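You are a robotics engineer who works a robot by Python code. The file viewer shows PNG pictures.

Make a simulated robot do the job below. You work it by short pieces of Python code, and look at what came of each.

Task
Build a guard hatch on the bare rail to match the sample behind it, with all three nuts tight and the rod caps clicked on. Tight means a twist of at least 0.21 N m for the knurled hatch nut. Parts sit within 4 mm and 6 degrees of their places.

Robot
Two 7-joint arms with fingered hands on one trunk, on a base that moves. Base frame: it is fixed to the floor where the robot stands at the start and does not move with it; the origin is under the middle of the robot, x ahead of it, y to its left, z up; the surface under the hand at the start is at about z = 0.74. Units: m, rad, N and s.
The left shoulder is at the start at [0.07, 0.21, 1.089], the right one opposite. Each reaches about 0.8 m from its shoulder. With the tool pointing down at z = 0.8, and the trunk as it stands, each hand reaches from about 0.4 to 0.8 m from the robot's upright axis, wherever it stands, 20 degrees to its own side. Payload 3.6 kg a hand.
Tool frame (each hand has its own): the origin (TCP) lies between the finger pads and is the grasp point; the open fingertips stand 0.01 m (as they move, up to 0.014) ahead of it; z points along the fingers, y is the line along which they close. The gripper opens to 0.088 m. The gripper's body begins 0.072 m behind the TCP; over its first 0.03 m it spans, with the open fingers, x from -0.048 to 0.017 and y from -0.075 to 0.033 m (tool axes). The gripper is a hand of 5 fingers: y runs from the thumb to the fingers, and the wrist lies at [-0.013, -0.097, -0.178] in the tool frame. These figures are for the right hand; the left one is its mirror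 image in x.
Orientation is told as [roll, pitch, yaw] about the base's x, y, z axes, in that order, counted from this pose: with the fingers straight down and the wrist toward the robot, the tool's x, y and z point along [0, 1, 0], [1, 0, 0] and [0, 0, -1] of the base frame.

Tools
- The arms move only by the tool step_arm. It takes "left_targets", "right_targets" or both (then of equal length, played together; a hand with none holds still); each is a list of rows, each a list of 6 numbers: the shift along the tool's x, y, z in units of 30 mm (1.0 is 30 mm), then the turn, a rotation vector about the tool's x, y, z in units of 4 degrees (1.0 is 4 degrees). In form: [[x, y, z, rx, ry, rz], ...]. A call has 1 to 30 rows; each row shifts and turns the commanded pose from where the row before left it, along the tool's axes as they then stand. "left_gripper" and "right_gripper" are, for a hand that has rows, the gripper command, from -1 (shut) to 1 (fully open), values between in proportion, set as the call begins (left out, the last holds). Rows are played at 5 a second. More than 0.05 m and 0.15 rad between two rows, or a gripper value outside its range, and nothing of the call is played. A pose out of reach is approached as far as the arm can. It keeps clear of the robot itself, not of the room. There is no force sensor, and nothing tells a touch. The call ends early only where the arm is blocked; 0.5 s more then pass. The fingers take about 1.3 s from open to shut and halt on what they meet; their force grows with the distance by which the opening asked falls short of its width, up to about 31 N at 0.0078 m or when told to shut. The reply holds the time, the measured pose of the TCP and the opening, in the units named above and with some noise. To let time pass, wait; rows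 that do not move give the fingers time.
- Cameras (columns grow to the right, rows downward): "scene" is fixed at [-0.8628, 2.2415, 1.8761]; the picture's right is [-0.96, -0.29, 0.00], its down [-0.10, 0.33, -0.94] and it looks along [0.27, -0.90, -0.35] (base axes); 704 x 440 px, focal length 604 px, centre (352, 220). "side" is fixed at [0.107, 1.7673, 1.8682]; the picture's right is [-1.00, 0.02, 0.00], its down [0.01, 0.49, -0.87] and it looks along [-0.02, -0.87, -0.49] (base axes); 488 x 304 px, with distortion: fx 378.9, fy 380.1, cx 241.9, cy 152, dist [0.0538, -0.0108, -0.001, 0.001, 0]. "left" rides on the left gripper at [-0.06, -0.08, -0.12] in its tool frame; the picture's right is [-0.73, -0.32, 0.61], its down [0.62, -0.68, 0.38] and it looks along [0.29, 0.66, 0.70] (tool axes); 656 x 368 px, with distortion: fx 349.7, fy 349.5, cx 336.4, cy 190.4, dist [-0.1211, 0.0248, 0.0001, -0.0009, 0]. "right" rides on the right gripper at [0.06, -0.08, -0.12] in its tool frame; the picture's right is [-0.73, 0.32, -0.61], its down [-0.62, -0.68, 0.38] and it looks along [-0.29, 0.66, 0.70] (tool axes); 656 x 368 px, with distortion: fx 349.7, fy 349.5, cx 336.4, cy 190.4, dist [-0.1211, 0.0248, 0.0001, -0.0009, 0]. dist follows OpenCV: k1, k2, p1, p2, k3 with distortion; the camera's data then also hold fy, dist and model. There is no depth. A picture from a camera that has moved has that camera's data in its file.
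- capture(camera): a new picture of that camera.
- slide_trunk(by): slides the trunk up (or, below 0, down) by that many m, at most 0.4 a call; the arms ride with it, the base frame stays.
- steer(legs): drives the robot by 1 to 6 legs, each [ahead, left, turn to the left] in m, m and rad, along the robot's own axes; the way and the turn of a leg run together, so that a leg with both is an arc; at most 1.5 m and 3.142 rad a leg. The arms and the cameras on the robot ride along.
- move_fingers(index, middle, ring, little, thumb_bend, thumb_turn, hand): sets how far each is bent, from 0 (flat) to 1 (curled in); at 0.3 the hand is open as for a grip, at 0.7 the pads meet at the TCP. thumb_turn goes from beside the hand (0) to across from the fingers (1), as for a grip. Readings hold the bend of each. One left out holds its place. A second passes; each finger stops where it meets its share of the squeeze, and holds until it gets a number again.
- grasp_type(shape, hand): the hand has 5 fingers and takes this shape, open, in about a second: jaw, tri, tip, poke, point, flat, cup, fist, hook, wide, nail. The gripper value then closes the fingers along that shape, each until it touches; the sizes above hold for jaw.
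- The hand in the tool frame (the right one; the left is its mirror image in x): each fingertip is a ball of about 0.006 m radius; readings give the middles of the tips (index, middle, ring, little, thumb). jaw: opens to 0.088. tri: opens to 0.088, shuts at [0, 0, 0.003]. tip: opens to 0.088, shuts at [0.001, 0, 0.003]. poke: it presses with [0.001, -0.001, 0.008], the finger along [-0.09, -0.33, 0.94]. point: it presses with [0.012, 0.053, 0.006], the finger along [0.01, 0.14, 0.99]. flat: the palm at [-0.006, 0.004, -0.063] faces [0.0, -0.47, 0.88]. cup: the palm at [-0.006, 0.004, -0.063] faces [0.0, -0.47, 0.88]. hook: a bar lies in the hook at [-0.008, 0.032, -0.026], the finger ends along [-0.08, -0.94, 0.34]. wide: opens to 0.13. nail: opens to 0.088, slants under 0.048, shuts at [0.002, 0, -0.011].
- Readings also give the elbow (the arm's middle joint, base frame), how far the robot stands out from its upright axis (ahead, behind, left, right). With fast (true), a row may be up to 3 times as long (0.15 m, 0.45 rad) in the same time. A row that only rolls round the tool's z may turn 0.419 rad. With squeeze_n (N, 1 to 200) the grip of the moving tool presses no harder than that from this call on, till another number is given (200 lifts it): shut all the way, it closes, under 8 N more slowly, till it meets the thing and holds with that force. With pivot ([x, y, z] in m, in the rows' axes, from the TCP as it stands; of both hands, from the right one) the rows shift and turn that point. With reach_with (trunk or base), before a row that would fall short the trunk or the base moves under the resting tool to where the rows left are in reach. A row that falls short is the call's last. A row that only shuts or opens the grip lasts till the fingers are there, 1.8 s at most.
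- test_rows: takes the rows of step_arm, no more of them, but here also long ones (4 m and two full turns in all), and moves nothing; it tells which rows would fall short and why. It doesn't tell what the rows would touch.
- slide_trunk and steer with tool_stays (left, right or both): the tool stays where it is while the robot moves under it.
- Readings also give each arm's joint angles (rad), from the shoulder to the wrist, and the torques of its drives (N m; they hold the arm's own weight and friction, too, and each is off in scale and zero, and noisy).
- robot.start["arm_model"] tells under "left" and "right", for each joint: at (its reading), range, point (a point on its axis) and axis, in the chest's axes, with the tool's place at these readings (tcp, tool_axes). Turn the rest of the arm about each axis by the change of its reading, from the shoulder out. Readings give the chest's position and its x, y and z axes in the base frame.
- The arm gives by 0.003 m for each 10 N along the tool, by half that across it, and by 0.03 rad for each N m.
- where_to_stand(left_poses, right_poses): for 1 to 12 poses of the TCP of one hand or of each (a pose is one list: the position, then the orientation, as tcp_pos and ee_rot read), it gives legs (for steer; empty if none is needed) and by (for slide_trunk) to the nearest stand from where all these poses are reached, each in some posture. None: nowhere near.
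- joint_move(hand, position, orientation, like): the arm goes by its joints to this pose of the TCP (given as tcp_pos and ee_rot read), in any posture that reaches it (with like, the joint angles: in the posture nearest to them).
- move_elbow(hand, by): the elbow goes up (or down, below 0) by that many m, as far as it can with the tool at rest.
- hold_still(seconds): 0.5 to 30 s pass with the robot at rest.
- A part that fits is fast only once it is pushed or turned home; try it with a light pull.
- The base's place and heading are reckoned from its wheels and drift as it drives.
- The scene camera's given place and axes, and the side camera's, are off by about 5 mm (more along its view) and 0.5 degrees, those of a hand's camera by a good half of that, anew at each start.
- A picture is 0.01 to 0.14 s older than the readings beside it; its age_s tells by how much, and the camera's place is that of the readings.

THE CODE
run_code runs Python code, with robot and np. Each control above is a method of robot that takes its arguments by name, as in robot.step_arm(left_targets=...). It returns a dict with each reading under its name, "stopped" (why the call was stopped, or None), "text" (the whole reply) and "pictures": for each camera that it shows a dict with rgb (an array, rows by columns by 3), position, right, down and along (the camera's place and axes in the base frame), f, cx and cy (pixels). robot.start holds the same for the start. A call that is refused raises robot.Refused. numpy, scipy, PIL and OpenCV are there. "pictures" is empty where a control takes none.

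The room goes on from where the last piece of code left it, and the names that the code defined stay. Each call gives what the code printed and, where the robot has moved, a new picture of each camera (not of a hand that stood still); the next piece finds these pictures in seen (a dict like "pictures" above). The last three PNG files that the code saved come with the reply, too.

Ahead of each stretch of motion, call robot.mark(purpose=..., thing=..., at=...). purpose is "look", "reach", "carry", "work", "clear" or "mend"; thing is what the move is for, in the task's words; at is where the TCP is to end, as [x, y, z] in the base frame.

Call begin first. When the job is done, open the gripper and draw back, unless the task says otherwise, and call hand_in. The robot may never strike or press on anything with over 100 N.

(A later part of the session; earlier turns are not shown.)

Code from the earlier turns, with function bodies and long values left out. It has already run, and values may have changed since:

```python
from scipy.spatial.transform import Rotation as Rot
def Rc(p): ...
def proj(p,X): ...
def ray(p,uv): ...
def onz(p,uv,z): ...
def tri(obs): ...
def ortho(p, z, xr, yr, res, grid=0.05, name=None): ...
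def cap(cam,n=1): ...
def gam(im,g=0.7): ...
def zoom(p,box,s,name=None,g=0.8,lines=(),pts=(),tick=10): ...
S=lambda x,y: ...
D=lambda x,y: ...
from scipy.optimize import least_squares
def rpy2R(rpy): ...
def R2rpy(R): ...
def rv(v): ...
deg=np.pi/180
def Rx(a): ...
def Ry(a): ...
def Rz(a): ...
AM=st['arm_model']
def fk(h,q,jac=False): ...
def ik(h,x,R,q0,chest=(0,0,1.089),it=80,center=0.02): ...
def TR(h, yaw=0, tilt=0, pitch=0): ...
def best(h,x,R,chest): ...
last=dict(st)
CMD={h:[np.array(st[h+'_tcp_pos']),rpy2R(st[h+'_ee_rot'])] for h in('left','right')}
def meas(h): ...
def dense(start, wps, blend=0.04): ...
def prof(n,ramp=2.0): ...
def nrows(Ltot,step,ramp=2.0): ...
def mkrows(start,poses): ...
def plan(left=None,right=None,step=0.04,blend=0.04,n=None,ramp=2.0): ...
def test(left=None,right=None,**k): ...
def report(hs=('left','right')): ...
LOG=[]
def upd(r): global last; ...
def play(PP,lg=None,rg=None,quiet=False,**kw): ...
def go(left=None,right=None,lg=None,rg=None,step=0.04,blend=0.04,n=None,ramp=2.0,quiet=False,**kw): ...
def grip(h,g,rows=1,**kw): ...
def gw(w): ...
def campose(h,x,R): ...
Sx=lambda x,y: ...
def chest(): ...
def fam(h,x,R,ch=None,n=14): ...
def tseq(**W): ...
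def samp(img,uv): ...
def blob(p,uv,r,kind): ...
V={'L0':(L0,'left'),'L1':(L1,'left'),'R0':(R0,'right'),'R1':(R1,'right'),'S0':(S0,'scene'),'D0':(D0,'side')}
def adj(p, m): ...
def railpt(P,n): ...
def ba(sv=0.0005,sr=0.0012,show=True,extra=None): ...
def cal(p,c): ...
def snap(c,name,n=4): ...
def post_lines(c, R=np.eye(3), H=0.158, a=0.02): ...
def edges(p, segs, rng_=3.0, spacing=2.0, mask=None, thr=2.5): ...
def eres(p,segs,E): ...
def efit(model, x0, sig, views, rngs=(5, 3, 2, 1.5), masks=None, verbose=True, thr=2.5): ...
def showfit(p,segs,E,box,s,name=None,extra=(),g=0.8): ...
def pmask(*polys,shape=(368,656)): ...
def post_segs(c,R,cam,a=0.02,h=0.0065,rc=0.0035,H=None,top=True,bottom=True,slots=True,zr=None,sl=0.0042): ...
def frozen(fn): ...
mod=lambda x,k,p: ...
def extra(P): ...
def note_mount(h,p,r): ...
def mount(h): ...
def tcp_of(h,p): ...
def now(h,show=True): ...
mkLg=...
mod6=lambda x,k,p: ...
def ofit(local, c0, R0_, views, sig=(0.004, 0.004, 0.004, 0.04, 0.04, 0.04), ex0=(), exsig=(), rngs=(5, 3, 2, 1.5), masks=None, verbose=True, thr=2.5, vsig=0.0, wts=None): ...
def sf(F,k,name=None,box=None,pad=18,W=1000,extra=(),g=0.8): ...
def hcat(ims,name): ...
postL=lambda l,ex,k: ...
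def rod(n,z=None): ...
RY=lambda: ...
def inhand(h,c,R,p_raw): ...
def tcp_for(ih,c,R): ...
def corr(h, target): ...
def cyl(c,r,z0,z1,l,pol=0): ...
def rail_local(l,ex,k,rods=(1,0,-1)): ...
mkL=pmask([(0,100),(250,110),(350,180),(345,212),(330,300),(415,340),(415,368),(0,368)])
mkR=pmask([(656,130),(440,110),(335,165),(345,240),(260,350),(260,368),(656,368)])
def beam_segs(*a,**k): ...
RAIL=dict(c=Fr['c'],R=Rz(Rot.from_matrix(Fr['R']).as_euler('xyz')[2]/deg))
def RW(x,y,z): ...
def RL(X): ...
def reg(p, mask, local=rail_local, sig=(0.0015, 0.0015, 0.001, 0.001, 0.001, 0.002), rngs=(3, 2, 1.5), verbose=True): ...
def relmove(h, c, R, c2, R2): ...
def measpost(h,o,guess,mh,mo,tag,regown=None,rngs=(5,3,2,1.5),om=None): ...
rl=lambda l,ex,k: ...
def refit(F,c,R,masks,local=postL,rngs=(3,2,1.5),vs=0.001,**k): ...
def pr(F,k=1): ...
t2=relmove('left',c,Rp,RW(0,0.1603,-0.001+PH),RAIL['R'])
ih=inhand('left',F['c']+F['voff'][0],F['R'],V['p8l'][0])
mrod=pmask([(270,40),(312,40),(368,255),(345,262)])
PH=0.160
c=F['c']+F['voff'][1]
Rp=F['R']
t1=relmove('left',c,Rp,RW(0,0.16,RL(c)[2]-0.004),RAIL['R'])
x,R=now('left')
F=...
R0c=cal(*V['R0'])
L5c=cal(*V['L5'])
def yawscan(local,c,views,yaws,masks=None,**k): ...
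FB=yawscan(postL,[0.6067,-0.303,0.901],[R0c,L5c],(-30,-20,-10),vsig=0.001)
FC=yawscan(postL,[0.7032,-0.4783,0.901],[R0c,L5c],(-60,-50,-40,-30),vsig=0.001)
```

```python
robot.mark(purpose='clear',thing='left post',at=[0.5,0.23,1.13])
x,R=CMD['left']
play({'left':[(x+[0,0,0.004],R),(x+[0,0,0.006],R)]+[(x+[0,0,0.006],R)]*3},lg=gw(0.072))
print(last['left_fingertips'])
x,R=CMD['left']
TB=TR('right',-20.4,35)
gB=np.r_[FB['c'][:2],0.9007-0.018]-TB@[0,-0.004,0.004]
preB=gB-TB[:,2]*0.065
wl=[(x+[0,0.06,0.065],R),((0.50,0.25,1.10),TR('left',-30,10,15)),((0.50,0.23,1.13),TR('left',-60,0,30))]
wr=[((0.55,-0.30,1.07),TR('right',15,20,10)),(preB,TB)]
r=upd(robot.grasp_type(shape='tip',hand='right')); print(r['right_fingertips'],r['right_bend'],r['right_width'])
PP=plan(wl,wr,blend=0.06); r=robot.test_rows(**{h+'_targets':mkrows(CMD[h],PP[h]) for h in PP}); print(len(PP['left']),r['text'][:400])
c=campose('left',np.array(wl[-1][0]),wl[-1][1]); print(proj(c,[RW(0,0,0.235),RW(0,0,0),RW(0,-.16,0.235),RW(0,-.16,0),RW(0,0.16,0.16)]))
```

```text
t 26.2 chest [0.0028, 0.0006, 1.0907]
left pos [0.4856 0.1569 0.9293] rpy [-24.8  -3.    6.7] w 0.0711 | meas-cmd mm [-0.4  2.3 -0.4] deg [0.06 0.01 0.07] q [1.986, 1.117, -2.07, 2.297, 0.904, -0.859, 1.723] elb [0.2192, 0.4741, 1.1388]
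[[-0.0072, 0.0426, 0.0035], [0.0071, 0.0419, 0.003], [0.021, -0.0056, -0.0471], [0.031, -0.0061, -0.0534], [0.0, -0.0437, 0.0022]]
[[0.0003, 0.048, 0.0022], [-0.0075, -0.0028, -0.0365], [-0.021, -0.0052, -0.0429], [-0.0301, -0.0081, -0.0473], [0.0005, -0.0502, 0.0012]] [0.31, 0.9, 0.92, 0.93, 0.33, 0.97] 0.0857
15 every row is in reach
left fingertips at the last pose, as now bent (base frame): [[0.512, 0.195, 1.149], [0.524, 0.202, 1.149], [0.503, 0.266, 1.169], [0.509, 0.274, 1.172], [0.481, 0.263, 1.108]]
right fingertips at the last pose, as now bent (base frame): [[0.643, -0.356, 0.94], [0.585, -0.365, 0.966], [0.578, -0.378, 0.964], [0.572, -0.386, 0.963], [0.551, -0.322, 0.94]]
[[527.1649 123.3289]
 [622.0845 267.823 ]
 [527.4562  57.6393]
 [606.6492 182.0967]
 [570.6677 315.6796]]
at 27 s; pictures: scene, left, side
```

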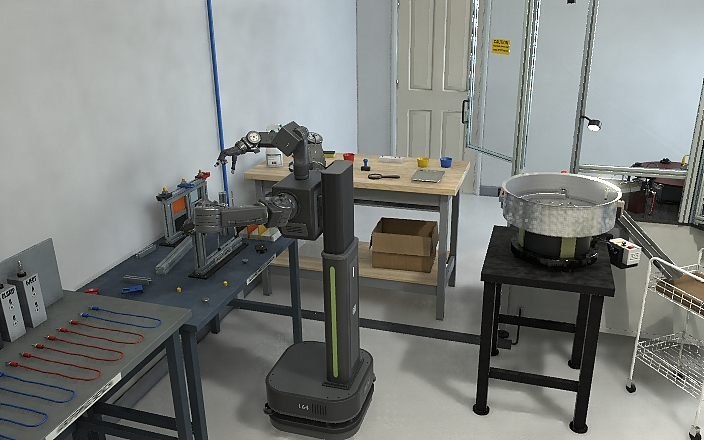

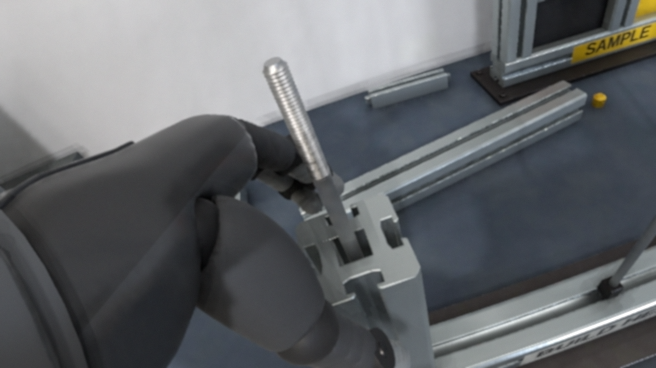

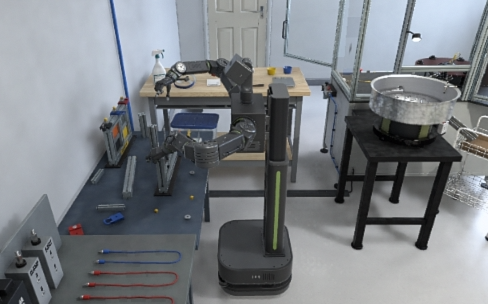

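```python
TB=TR('right',-20.4,30)
gB=np.r_[FB['c'][:2],0.9007-0.014]-TB@[0,-0.004,0.003]
preB=gB-TB[:,2]*0.06
wr=[((0.55,-0.30,1.07),TR('right',15,20,10)),(preB,TB)]
PP=plan(wl,wr,blend=0.06); r=robot.test_rows(**{h+'_targets':mkrows(CMD[h],PP[h]) for h in PP}); print(r['text'][:100])
if r['text'].startswith('every'):
    robot.mark(purpose='reach',thing='middle post',at=gB.tolist())
    play(PP,rg=gw(0.072)); now('left'); now('right')
    R5=snap('right','R5'); L7=snap('left','L7')
    mkRo=pmask([(656,130),(440,110),(335,165),(335,205),(345,280),(290,322),(255,345),(255,368),(656,368)])
    FB=ofit(postL,FB['c'],FB['R'],[R5],sig=(.003,.003,.001,1e-4,1e-4,.05),masks=[mkRo]); sf(FB,0,'a.png')
```

```text
every row is in reach
left fingertips at the last pose, as now bent (base frame): [[0.512, 0.195, 1.
t 30.7 chest [0.0029, 0.0009, 1.0903]
left pos [0.501  0.2302 1.1324] rpy [  0.1 -29.7 -60.1] w 0.0714 | meas-cmd mm [1.  0.2 2.4] deg [ 0.33  0.07 -0.05] q [2.117, 1.29, -1.744, 1.782, 2.445, -0.887, -0.677] elb [0.1707, 0.4973, 1.1429]
right pos [ 0.6014 -0.3355  0.9435] rpy [ 30.   -0.1 -20.3] w 0.0726 | meas-cmd mm [ 0.4 -1.4  2.2] deg [-0.07 -0.1   0.06] q [-0.667, 2.288, 0.213, 1.677, 2.035, -0.199, 0.895] elb [0.2194, -0.4393, 1.234]
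left cam-implied [0.4999 0.2301 1.1325] -cmd mm [-0.1  0.1  2.5] deg [ 0.2   0.24 -0.13]
right cam-implied [ 0.6016 -0.3341  0.9436] -cmd mm [ 0.6 -0.   2.3] deg [ 0.   -0.1   0.11]
c [ 0.6073 -0.3032  0.9017] rot deg [  0.    -0.   -20.07] ex [] | sd mm [0.27 0.09 0.57] deg [0.01 0.01 0.39] [] [(198, 0.29)]
at 31 s; pictures: scene, right, left, side, a.png
```

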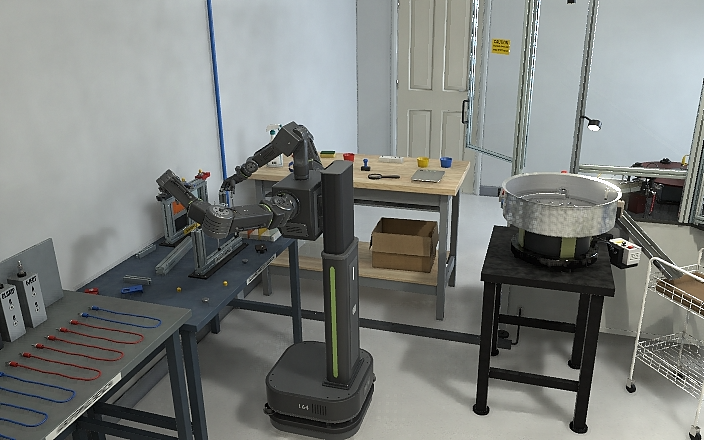

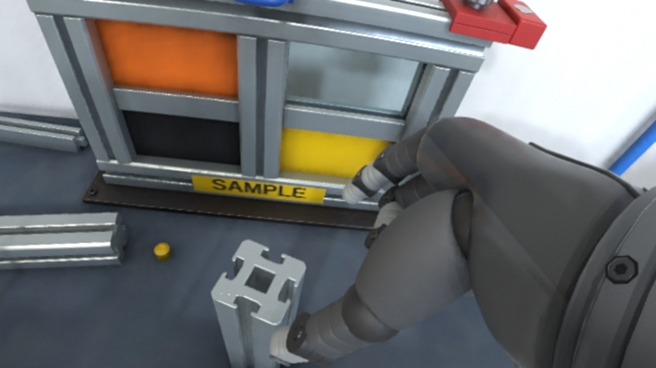

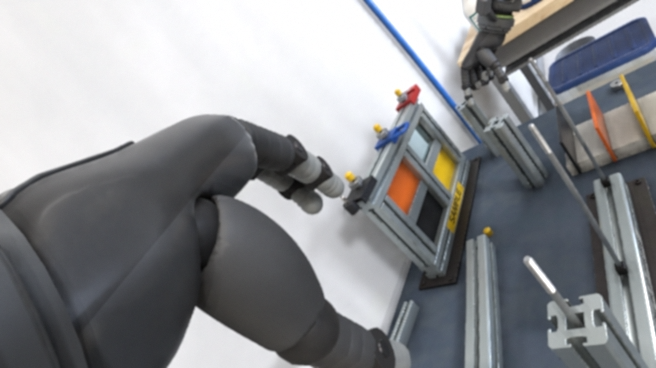

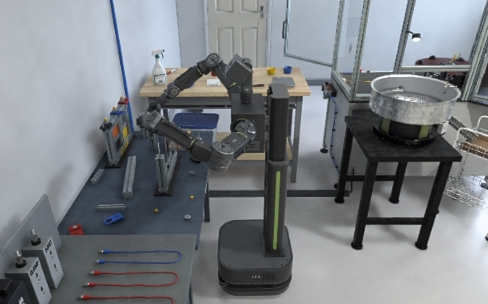

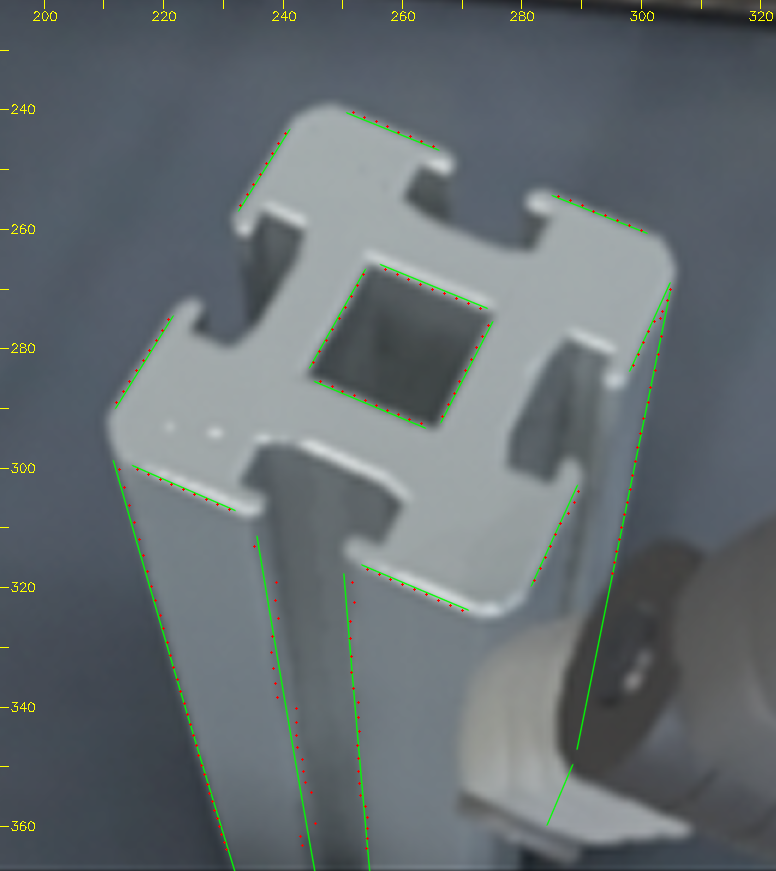

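```python
yawB=Rot.from_matrix(FB['R']).as_euler('xyz')[2]/deg
TB=TR('right',yawB,30)
gB=FB['c']+[0,0,-0.014]-TB@[0.0004,-0.003,0.003]
tg=corr('right',(gB,TB))
go(right=[tg],step=0.025,quiet=True); now('right')
grip('right',-1,squeeze_n=20); print(last['right_fingertips'],last['right_bend'])
R6=snap('right','R6'); L8=snap('left','L8')
mkRg=pmask([(656,130),(440,110),(325,180),(322,200),(345,215),(385,225),(358,290),(290,305),(275,330),(280,350),(335,368),(656,368)])
F=ofit(postL,FB['c'],FB['R'],[R6],masks=[mkRg],rngs=(10,6,4,2,1.5)); sf(F,0,'a.png',box=(230,160,420,368))
```

```text
right cam-implied [ 0.6068 -0.3052  0.8899] -cmd mm [-2.   0.7  2.2] deg [-0.03 -0.3  -0.1 ]
t 34.7 chest [0.0033, 0.0011, 1.0903]
right pos [ 0.6081 -0.3049  0.8912] rpy [ 30.   -0.3 -20.3] w 0.0281 | meas-cmd mm [-0.7  1.   3.5] deg [-0.1  -0.43 -0.15] q [-0.799, 2.536, 0.061, 1.693, 2.082, 0.105, 1.049] elb [0.2731, -0.3828, 1.2451]
[[0.0002, 0.0176, 0.003], [-0.0075, -0.0039, -0.0459], [-0.021, -0.0062, -0.0519], [-0.0301, -0.0069, -0.057], [-0.0002, -0.0244, 0.0018]] [0.6, 0.98, 0.99, 1.0, 0.55, 1.0]
c [ 0.6035 -0.3043  0.9022] rot deg [  1.87  -2.44 -19.41] ex [] | sd mm [0.4  0.09 0.65] deg [0.09 0.18 0.48] [] [(155, 0.22)]
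at 35 s; pictures: scene, right, side, a.png
```

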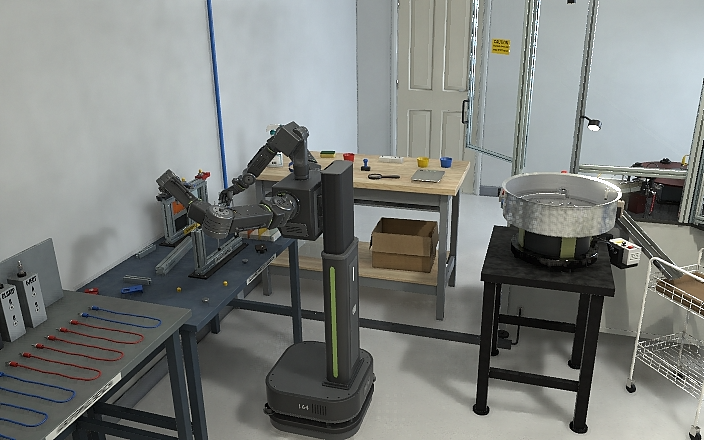

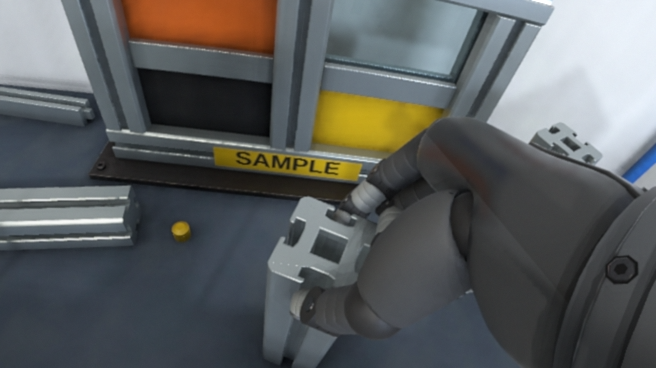

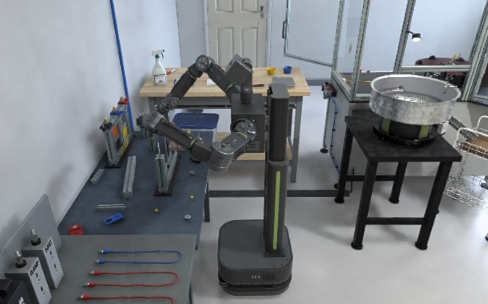

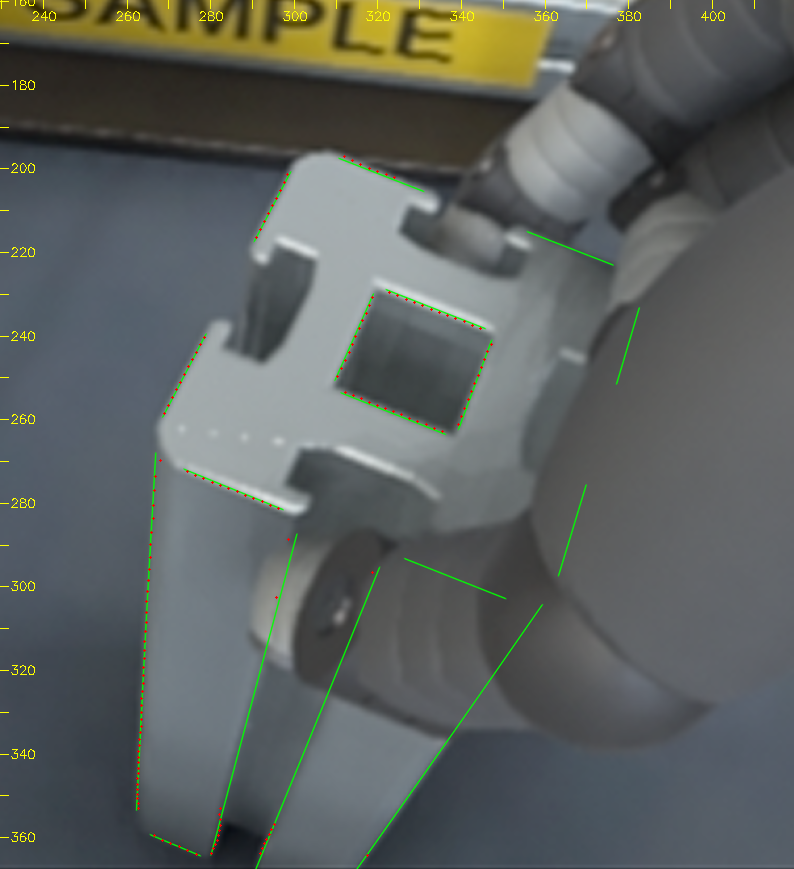

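```python
mkRg=pmask([(656,130),(440,110),(325,180),(332,212),(356,212),(380,222),(370,240),(354,282),(318,282),(286,290),(286,322),(333,341),(400,345),(656,368)])
ih=inhand('right',F['c'],F['R'],V['R6'][0]); print(ih[0])
tg=corr('right',tcp_for(ih,RW(0,0,0.235+PH+0.02),RAIL['R'])); print(tg[0],R2rpy(tg[1])/deg)
x0=CMD['right'][0]
wr=[(x0+[0,0,0.10],CMD['right'][1]),((0.56,-0.17,tg[0][2]),tg[1]),tg]
PP=plan(right=wr,step=0.04,blend=0.07); r=robot.test_rows(right_targets=mkrows(CMD['right'],PP['right'])); print(len(PP['right']),r['text'][:300])
def measpost(h,o,ih,mh,mo,tag,om=None,rngs=(6,4,3,2,1.5),rods=(1,0,-1)):
    x,R=now(h); a=snap(h,tag+h[0]); b=snap(o,tag+o[0])
    b,_=reg(b,mo if om is None else mo|om,verbose=False,local=lambda l,ex,k:rail_local(l,ex,k,rods))
    F0=ofit(postL,x+R@ih[0],R@ih[1],[a],rngs=(10,6,4,2),masks=[mh],verbose=False)
    F=ofit(postL,F0['c'],F0['R'],[a,b],rngs=rngs,masks=[mh,mo],vsig=0.001); pr(F)
    ih2=inhand(h,F['c']+F['voff'][0],F['R'],V[tag+h[0]][0]); print('in hand change',np.round((ih2[0]-ih[0])*1000,1),np.round(Rot.from_matrix(ih2[1]@ih[1].T).as_rotvec()/deg,1))
    hcat([sf(F,0,W=650),sf(F,1,W=750,pad=30)],'a.png'); return F,ih2
if r['text'].startswith('every'):
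    robot.mark(purpose='carry',thing='middle post',at=tg[0].tolist())
    play(PP); print(last['right_fingertips'])
    F,ih=measpost('right','left',ih,mkRg,mkL,'q1',rods=(0,-1))
```

```text
[ 0.0057 -0.0039 -0.0105]
[ 0.4811 -0.0088  1.1886] [28.1692  2.4862 -1.5213]
16 every row is in reach
right fingertips at the last pose, as now bent (base frame): [[0.497, -0.007, 1.187], [0.478, -0.036, 1.228], [0.475, -0.051, 1.227], [0.473, -0.061, 1.227], [0.456, -0.006, 1.19]]
t 38.5 chest [0.0019, 0.0013, 1.0909]
right pos [ 0.4834 -0.0073  1.1895] rpy [28.1  2.3 -1.7] w 0.0201 | meas-cmd mm [2.3 1.5 0.9] deg [-0.1  -0.13 -0.14] q [-0.695, 2.562, 1.319, 1.787, 1.864, -1.063, 1.457] elb [0.2497, -0.3525, 1.2939]
[[-0.0004, 0.0127, 0.0035], [-0.0066, -0.0023, -0.0495], [-0.0214, -0.0028, -0.0553], [-0.031, -0.0047, -0.0592], [0.0008, -0.0188, 0.0025]]
right cam-implied [ 0.4836 -0.0065  1.1886] -cmd mm [2.5 2.4 0. ] deg [-0.11 -0.21 -0.16]
c [ 0.4832 -0.0075  1.1944] rot deg [ 1.9   4.18 -4.01] ex [] | sd mm [0.85 0.96 1.45] deg [0.32 0.31 0.83] [] [(64, 0.62), (76, 0.76)] ('voff', array([ 0.4,  0.1,  0.1, -0.4, -0. , -0.3]))
top [0.0065 0.0006 0.4057] bottom [-0.0049  0.0066  0.2462] rot [ 1.9005  4.1842 -3.3146]
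in hand change [-3.8  3.6  4.9] [2.  2.1 4.7]
at 38 s; pictures: scene, right, side, a.png
```

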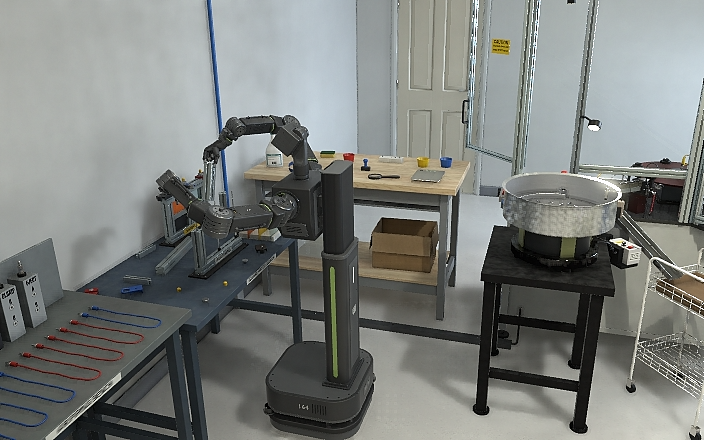

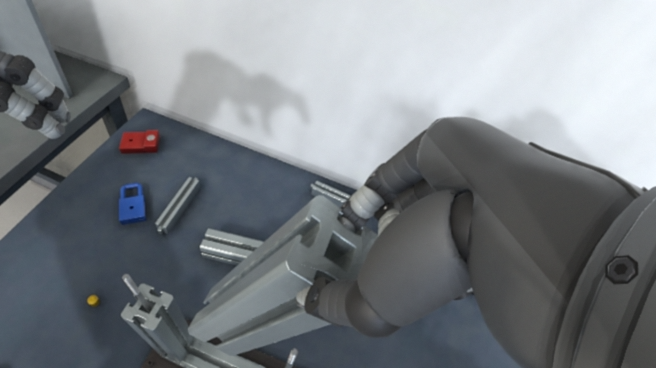

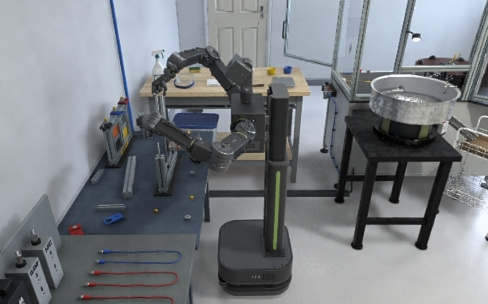

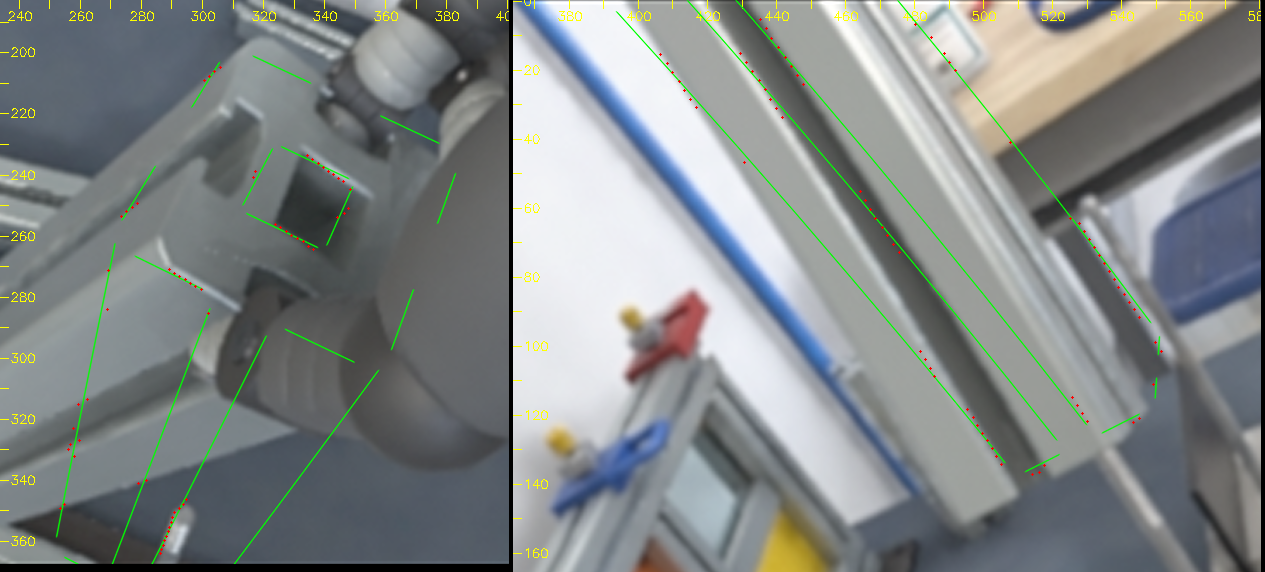

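```python
a,b=F['views']; x,R=tcp_of('right',V['q1r'][0])
mkRg2=pmask([(656,130),(440,110),(340,195),(335,222),(360,235),(354,280),(312,275),(294,285),(294,310),(333,330),(400,345),(656,368)])
# start from hand-picked points
def pnp(obs,c0,R0_):
    def res(u):
        R=rv(u[3:])@R0_; return np.concatenate([proj(p,u[:3]+R@np.array(X))[0]-uv for p,X,uv in obs])
    s=least_squares(res,np.r_[c0,0,0,0],x_scale=0.01); print('pnp res',np.round(s.fun,1)); return s.x[:3],rv(s.x[3:])@R0_
c0,R0_=pnp([(a,(0,0,0),(339,250)),(a,(-0.019,0.019,0),(286,262)),(a,(0.019,0.019,0),(317,197)),(a,(-0.02,0,-PH),(213,343)),(a,(-0.019,0.019,-PH),(187,331)),(b,(0,0.02,-PH),(513,141)),(b,(0.019,0.019,-PH),(494,153))],x+R@[0,0,-0.008],Rx(25))
F=ofit(postL,c0,R0_,[a,b],rngs=(4,3,2,1.5),masks=[mkRg2,mkL],vsig=0.001); pr(F)
ih=inhand('right',F['c']+F['voff'][0],F['R'],V['q1r'][0]); print(ih[0],ih[1])
hcat([sf(F,0,W=750),sf(F,1,W=650,pad=30)],'a.png')
```

```text
pnp res [-0.   0.2 -0.2  1.2  0.8 -2.2 -2.2  1.8  1.9  0.1  0.7  1.2 -1.6  0.2]
c [ 0.4805 -0.0113  1.1977] rot deg [23.04  3.44  0.2 ] ex [] | sd mm [0.75 0.84 0.81] deg [0.1  0.13 0.24] [] [(304, 0.23), (194, 0.24)] ('voff', array([ 0.3,  0.1,  0.4, -0.4, -0.1, -0.4]))
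top [ 0.0039 -0.0034  0.4089] bottom [-0.0059  0.0591  0.262 ] rot [23.0398  3.436   0.8953]
[ 0.0002 -0.003  -0.0106] [[ 0.0195  0.9958  0.0895]
 [ 0.9993 -0.0224  0.0315]
 [ 0.0334  0.0888 -0.9955]]
at 38 s; pictures: a.png
```

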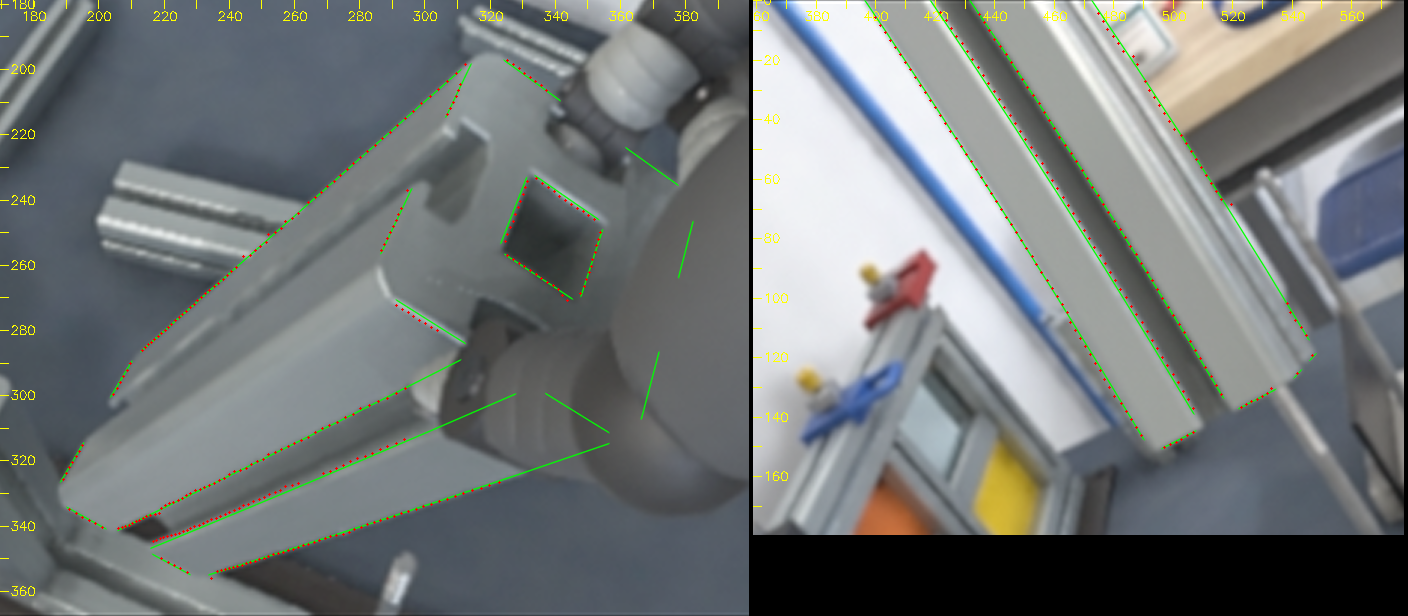

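```python
def box_lines(c,R,sx,sy,z0,z1):
    q=lambda z:[c+R@[a*sx,b*sy,z] for a,b in((1,1),(1,-1),(-1,-1),(-1,1),(1,1))]
    return [q(z0),q(z1)]+[[a,b] for a,b in zip(q(z0)[:4],q(z1)[:4])]
ims=[]
for n,yy in(('L3',0.16),('p9l',0),('R1',0),('L7',0)):
    p=cal(*V[n]); uv=proj(p,RW(0,yy,0.006))[0]; ims.append(zoom(p,(uv[0]-18,uv[1]-20,uv[0]+18,uv[1]+20),10,g=0.45))
hcat(ims,'a.png')
t1=relmove('right',F['c']+F['voff'][1],F['R'],RW(0,0,0.235+PH+0.01),RAIL['R']); print(t1[0],R2rpy(t1[1])/deg)
tseq(right=[t1,(t1[0]+[0,0,-0.1],t1[1]),(t1[0]+[0,0,-0.19],t1[1]),(t1[0]+[0,-0.004,-0.245],Rx(20)@t1[1])])
```

```text
[ 0.4778 -0.009   1.1844] [ 5.2347 -1.5458 -1.9069]
right hand would fall short: row 1, 2, 3, 4 (row 1: joint 2 at its end (1 is at the shoulder); short by 0.004 m and 0.367 rad; another posture of the arm reaches the last pose; with reach_with the robot looks for a place from which the rows are in reach)
at 38 s; pictures: scene, side, a.png
```

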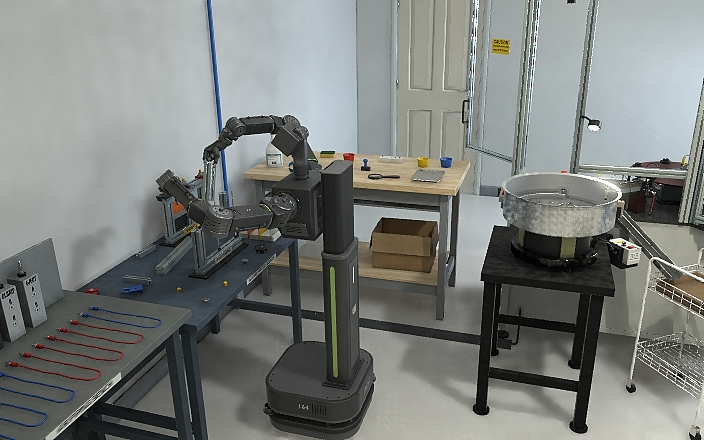

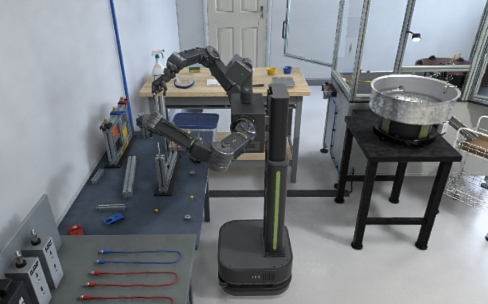

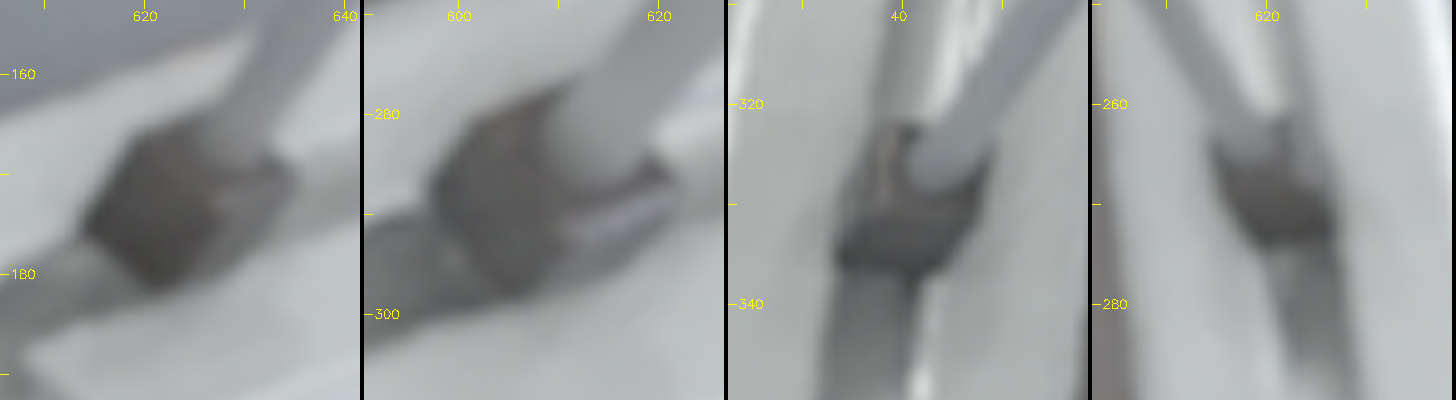

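```python
print(last['right_joint angles'])
def swivel(h,x,R,ch,q0,n=40,d=0.12):
    # margins along the self-motion from q0, both ways
    rg=np.array(AM[h]['range']); out=[]
    for sgn in(1,-1):
        q=np.array(q0,float); prev=None; L=[]
        for i in range(n):
            for k in range(8):
                xc,Rc_,J,P=fk(h,q,True); e=np.r_[np.array(x)-ch-xc,Rot.from_matrix(R@Rc_.T).as_rotvec()]; dq=np.linalg.pinv(J,1e-4)@e; q=q+dq*min(1,0.3/max(1e-9,abs(dq).max()))
            L.append((np.round(q,2),round(float(np.minimum(q-rg[:,0],rg[:,1]-q).min()),2),np.round(P[3]+ch,2)))
            nv=np.linalg.svd(J)[2][-1]
            nv=nv*(sgn*np.sign(nv[0]) if prev is None else np.sign(nv@prev)); prev=nv; q=q+nv*d*2
        out.append(L)
    return out[1][::-1]+out[0]
for cz in(1.09,1.2,1.3,1.39):
    print('chest',cz)
    for nm,x,R in[('top',t1[0],t1[1]),('low',t1[0]+[0,0,-0.245],Rx(20)@t1[1]),('C',(0.70,-0.48,0.88),TR('right',-59.3,35))]:
        print('  ',nm,[(np.round(o[0],2).tolist(),round(o[1],2)) for o in fam('right',x,R,np.array([0.002,0,cz]),n=6)[:3]])
```

```text
[-0.695, 2.562, 1.319, 1.787, 1.864, -1.063, 1.457]
chest 1.09
   top [([2.59, 0.35, -1.96, 1.68, 1.9, -1.24, 1.3], np.float64(0.18))]
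   low [([1.91, 0.64, -1.93, 2.18, -2.22, 0.99, -1.13], np.float64(0.33)), ([1.79, 0.66, -1.8, 2.18, 0.91, -1.07, 1.95], np.float64(0.33)), ([-1.08, 2.57, 1.05, 2.18, 0.92, -0.87, 2.13], np.float64(0.0))]
   C [([0.88, 0.7, -0.32, 1.05, 0.49, -1.02, 1.16], np.float64(0.39)), ([0.98, 0.17, 0.67, 1.05, -0.21, -1.11, 0.52], np.float64(0.31)), ([0.88, 0.34, 0.35, 1.05, 0.03, -1.12, 0.74], np.float64(0.29))]
chest 1.2
   top [([2.42, 0.39, -1.99, 1.94, 1.61, -1.13, 1.59], np.float64(0.28))]
   low [([1.21, 0.67, -1.54, 2.12, 0.54, -1.15, 1.79], np.float64(0.26))]
   C [([0.98, 0.79, -1.01, 0.82, 0.75, -0.6, 1.46], np.float64(0.78)), ([1.27, 0.84, -1.7, 0.82, -2.15, 0.43, -1.41], np.float64(0.71)), ([0.81, 0.31, 0.42, 0.82, 0.03, -0.82, 0.69], np.float64(0.6))]
chest 1.3
   top [([2.22, 0.37, -2.06, 2.07, 1.29, -1.1, 1.84], np.float64(0.32))]
   low [([0.29, 0.35, -0.73, 1.94, 0.2, -1.17, 1.04], np.float64(0.24)), ([0.98, 0.63, -1.57, 1.94, -2.85, 1.0, -1.34], np.float64(0.01))]
   C []
chest 1.39
   top [([2.03, 0.32, -2.16, 2.08, -2.13, 1.08, -1.11], np.float64(0.33)), ([1.99, 0.35, -2.11, 2.08, 0.99, -1.13, 2.01], np.float64(0.29))]
   low [([0.13, 0.21, -0.62, 1.68, 0.11, -0.91, 0.86], np.float64(0.51))]
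   C []
at 38 s; pictures: none, as the robot has not moved
```

```python
c=F['c']+F['voff'][1]; Rp=F['R']
def pivot_tilt(t,a,R_):
    # turn the hand about the pinch line (tool y through the tips)
    x,R=t; pv=np.array([0,0,0.003]); R2=R@Ry(-a); return x+R@pv-R2@pv,R2
print(R2rpy(pivot_tilt(t1,20,None)[1])/deg)
for sgn in(1,-1):
    tt=pivot_tilt(t1,20*sgn,None); print(sgn,R2rpy(tt[1])/deg)
def at(z,yaw): return relmove('right',c,Rp,RW(0,0,z+PH),RAIL['R']@Rz(yaw))
for yaw in(30,45,60,90):
    print(yaw,end=' ');tseq(right=[at(0.25,yaw),at(0.2,yaw),at(0.12,yaw),at(0.06,yaw)])
```

```text
[-14.7653  -1.5458  -1.9069]
1 [-14.7653  -1.5458  -1.9069]
-1 [25.2347 -1.5458 -1.9069]
30 right hand would fall short: row 1, 2 (row 1: joint 2 at its end (1 is at the shoulder); short by 0.003 m and 0.489 rad; another posture of the arm reaches the last pose; with reach_with the robot looks for a place from which the rows are in reach)
45 right hand would fall short: row 1, 2 (row 1: joint 2 at its end (1 is at the shoulder); short by 0.004 m and 0.419 rad; another posture of the arm reaches the last pose; with reach_with the robot looks for a place from which the rows are in reach)
60 right hand would fall short: row 1, 2 (row 1: joint 2 at its end (1 is at the shoulder); short by 0.003 m and 0.419 rad; another posture of the arm reaches the last pose; with reach_with the robot looks for a place from which the rows are in reach)
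90 right hand would fall short: row 1, 2, 3, 4 (row 1: joint 2 at its end (1 is at the shoulder); short by 0.004 m and 0.698 rad; another posture of the arm reaches the last pose; with reach_with the robot looks for a place from which the rows are in reach)
at 38 s; pictures: scene, side
```

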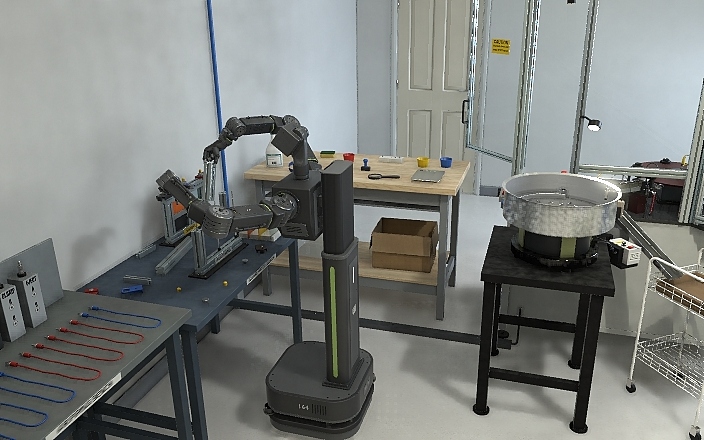

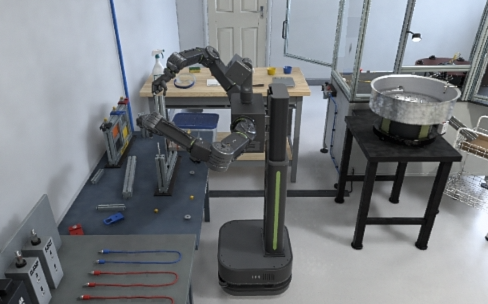

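```python
qn=np.array(last['right_joint angles'])
for cz in(1.0,1.09,1.2,1.3):
  for bx,by in((0,0),(-0.1,0),(0,0.1),(0,0.2)):
    row=[]
    for yaw in(0,45,90):
        x,R=at(0.25,yaw); ch=np.array([bx,by,cz])
        q,e,m,P=ik('right',x,R,qn,ch,it=200)
        row.append('%d: e%.3f m%.2f %s'%(yaw,e,m.min(),np.round(q,1).tolist()))
    print(cz,bx,by,' | '.join(row))
```

```text
1.0 0 0 0: e0.131 m0.00 [-0.6, 2.6, 1.4, 1.4, 1.9, -1.4, 1.1] | 45: e0.089 m0.00 [-0.8, 2.6, 1.6, 1.3, 2.1, -1.4, 0.3] | 90: e0.174 m0.00 [-0.8, 2.6, 1.3, 1.0, 2.7, -1.4, -0.7]
1.0 -0.1 0 0: e0.206 m0.00 [-0.8, 2.6, 1.4, 1.1, 1.8, -1.4, 1.0] | 45: e0.193 m0.00 [-0.9, 2.6, 1.6, 0.9, 2.1, -1.4, 0.1] | 90: e0.315 m0.00 [-0.9, 2.6, 1.3, 0.6, 2.7, -1.4, -0.8]
1.0 0 0.1 0: e0.025 m0.00 [-0.5, 2.6, 1.2, 1.5, 2.0, -1.4, 0.9] | 45: e0.000 m0.01 [-0.6, 2.6, 1.2, 1.3, 2.4, -1.3, 0.0] | 90: e0.149 m0.00 [-0.7, 2.6, 1.1, 0.9, 2.9, -1.4, -0.9]
1.0 0 0.2 0: e0.000 m0.07 [-0.2, 2.5, 0.8, 1.5, 2.2, -1.3, 0.7] | 45: e0.000 m0.01 [-0.5, 2.4, 1.0, 1.3, 2.5, -1.4, -0.2] | 90: e0.192 m0.00 [-0.6, 2.6, 0.9, 0.8, 2.9, -1.4, -1.0]
1.09 0 0 0: e0.081 m0.00 [-0.7, 2.6, 1.4, 1.7, 1.7, -1.4, 1.3] | 45: e0.026 m0.00 [-0.9, 2.6, 1.6, 1.6, 2.0, -1.2, 0.4] | 90: e0.081 m0.00 [-1.0, 2.6, 1.6, 1.3, 2.4, -1.4, -0.5]
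1.09 -0.1 0 0: e0.150 m0.00 [-0.9, 2.6, 1.5, 1.4, 1.6, -1.4, 1.1] | 45: e0.124 m0.00 [-1.0, 2.6, 1.6, 1.2, 2.0, -1.2, 0.2] | 90: e0.218 m0.00 [-1.0, 2.6, 1.4, 0.8, 2.6, -1.4, -0.8]
1.09 0 0.1 0: e0.000 m0.02 [-0.4, 2.5, 1.0, 1.8, 1.9, -1.2, 1.1] | 45: e0.000 m0.15 [-0.6, 2.4, 1.1, 1.7, 2.3, -1.1, 0.1] | 90: e0.005 m0.00 [-0.7, 2.6, 1.1, 1.3, 2.8, -1.4, -0.9]
1.09 0 0.2 0: e0.000 m0.21 [-0.3, 2.4, 0.8, 1.8, 2.0, -1.2, 0.9] | 45: e0.000 m0.23 [-0.5, 2.3, 0.9, 1.6, 2.4, -1.2, -0.1] | 90: e0.056 m0.00 [-0.6, 2.5, 0.8, 1.2, 2.9, -1.4, -1.1]
1.2 0 0 0: e0.052 m0.00 [-1.0, 2.6, 1.5, 1.9, 1.4, -1.4, 1.6] | 45: e0.000 m0.00 [-0.9, 2.6, 1.2, 1.8, 1.9, -0.8, 0.5] | 90: e0.028 m0.00 [-1.2, 2.6, 1.5, 1.5, 2.3, -1.2, -0.6]
1.2 -0.1 0 0: e0.110 m0.00 [-1.2, 2.6, 1.5, 1.6, 1.3, -1.4, 1.3] | 45: e0.069 m0.00 [-1.2, 2.6, 1.5, 1.4, 1.9, -1.0, 0.3] | 90: e0.150 m0.00 [-1.2, 2.6, 1.4, 1.0, 2.5, -1.3, -0.8]
1.2 0 0.1 0: e0.000 m0.09 [-0.6, 2.5, 1.0, 2.1, 1.6, -1.1, 1.4] | 45: e0.000 m0.24 [-0.7, 2.3, 1.0, 1.9, 2.1, -0.8, 0.2] | 90: e0.000 m0.13 [-0.9, 2.4, 1.1, 1.6, 2.6, -1.2, -0.9]
1.2 0 0.2 0: e0.000 m0.32 [-0.4, 2.2, 0.7, 2.1, 1.7, -1.0, 1.1] | 45: e0.000 m0.44 [-0.6, 2.1, 0.8, 1.9, 2.2, -0.9, -0.1] | 90: e0.000 m0.08 [-0.8, 2.3, 0.9, 1.5, 2.7, -1.3, -1.1]
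1.3 0 0 0: e0.055 m0.00 [-1.2, 2.6, 1.4, 2.1, 1.2, -1.3, 1.7] | 45: e0.000 m0.00 [-1.0, 2.6, 1.1, 2.0, 1.6, -0.7, 0.7] | 90: e0.025 m0.00 [-1.2, 2.6, 1.2, 1.6, 2.4, -0.9, -0.7]
1.3 -0.1 0 0: e0.108 m0.00 [-1.2, 2.6, 1.3, 1.7, 1.2, -1.2, 1.5] | 45: e0.065 m0.00 [-1.2, 2.6, 1.2, 1.5, 1.8, -0.7, 0.3] | 90: e0.143 m0.00 [-1.2, 2.6, 1.2, 1.2, 2.6, -1.1, -1.0]
1.3 0 0.1 0: e0.000 m0.09 [-0.8, 2.5, 0.9, 2.2, 1.3, -1.0, 1.7] | 45: e0.000 m0.23 [-0.8, 2.3, 0.8, 2.0, 1.8, -0.6, 0.3] | 90: e0.000 m0.12 [-1.0, 2.4, 1.0, 1.7, 2.5, -1.0, -0.9]
1.3 0 0.2 0: e0.000 m0.28 [-0.6, 2.2, 0.6, 2.2, 1.3, -0.9, 1.4] | 45: e0.000 m0.47 [-0.7, 2.1, 0.7, 2.0, 2.1, -0.7, -0.1] | 90: e0.000 m0.23 [-0.9, 2.2, 0.8, 1.6, 2.6, -1.1, -1.2]
at 38 s; pictures: none, as the robot has not moved
```

```python
def at(z,yaw=0,yy=-0.16): return relmove('right',c,Rp,RW(0,yy,z+PH),RAIL['R']@Rz(yaw))
ok=tseq(right=[at(0.25),at(0.2),at(0.12),pivot_tilt(at(0.06),-20,None),pivot_tilt(at(0.0),-22,None)])
t1=at(0.25)
wr=[(CMD['right'][0]+[0,-0.08,0.008],Rx(-6)@CMD['right'][1]),t1]
PP=plan(right=wr,step=0.025,blend=0.06); r=robot.test_rows(right_targets=mkrows(CMD['right'],PP['right'])); print(len(PP['right']),r['text'][:300])
if ok and r['text'].startswith('every'):
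    robot.mark(purpose='carry',thing='right post',at=t1[0].tolist())
    play(PP); print(last['right_fingertips'])
    F,ih=measpost('right','left',ih,mkRg2,mkL,'q2',rods=(0,-1))
```

```text
every row is in reach
10 every row is in reach
right fingertips at the last pose, as now bent (base frame): [[0.488, -0.168, 1.189], [0.471, -0.179, 1.241], [0.469, -0.194, 1.244], [0.467, -0.204, 1.248], [0.456, -0.167, 1.189]]
t 41.0 chest [0.0017, 0.0011, 1.0881]
right pos [ 0.4747 -0.1687  1.1897] rpy [ 5.2 -1.5 -1.8] w 0.0196 | meas-cmd mm [-1.2  0.3  0.3] deg [-0.02 -0.    0.07] q [-0.421, 2.363, 1.042, 1.848, 1.878, -1.269, 1.018] elb [0.1811, -0.4072, 1.2965]
[[-0.0004, 0.0127, 0.0035], [-0.0066, -0.0023, -0.0495], [-0.0214, -0.0028, -0.0553], [-0.031, -0.0047, -0.0592], [0.0008, -0.0188, 0.0025]]
right cam-implied [ 0.4758 -0.168   1.1907] -cmd mm [-0.1  1.   1.3] deg [-0.01  0.   -0.07]
c [ 0.4719 -0.1681  1.2009] rot deg [ 1.39  0.15 -0.97] ex [] | sd mm [0.77 0.97 0.85] deg [0.11 0.13 0.29] [] [(303, 0.2), (108, 0.24)] ('voff', array([ 0.2, -0.3,  0.9, -0.2,  0.3, -1. ]))
top [-0.0027 -0.1599  0.4115] bottom [-0.0031 -0.156   0.2515] rot [ 1.385   0.1471 -0.2713]
in hand change [ 0.3 -0.3 -0.7] [-0.1  1.3  0.3]
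at 41 s; pictures: scene, right, side, a.png
```

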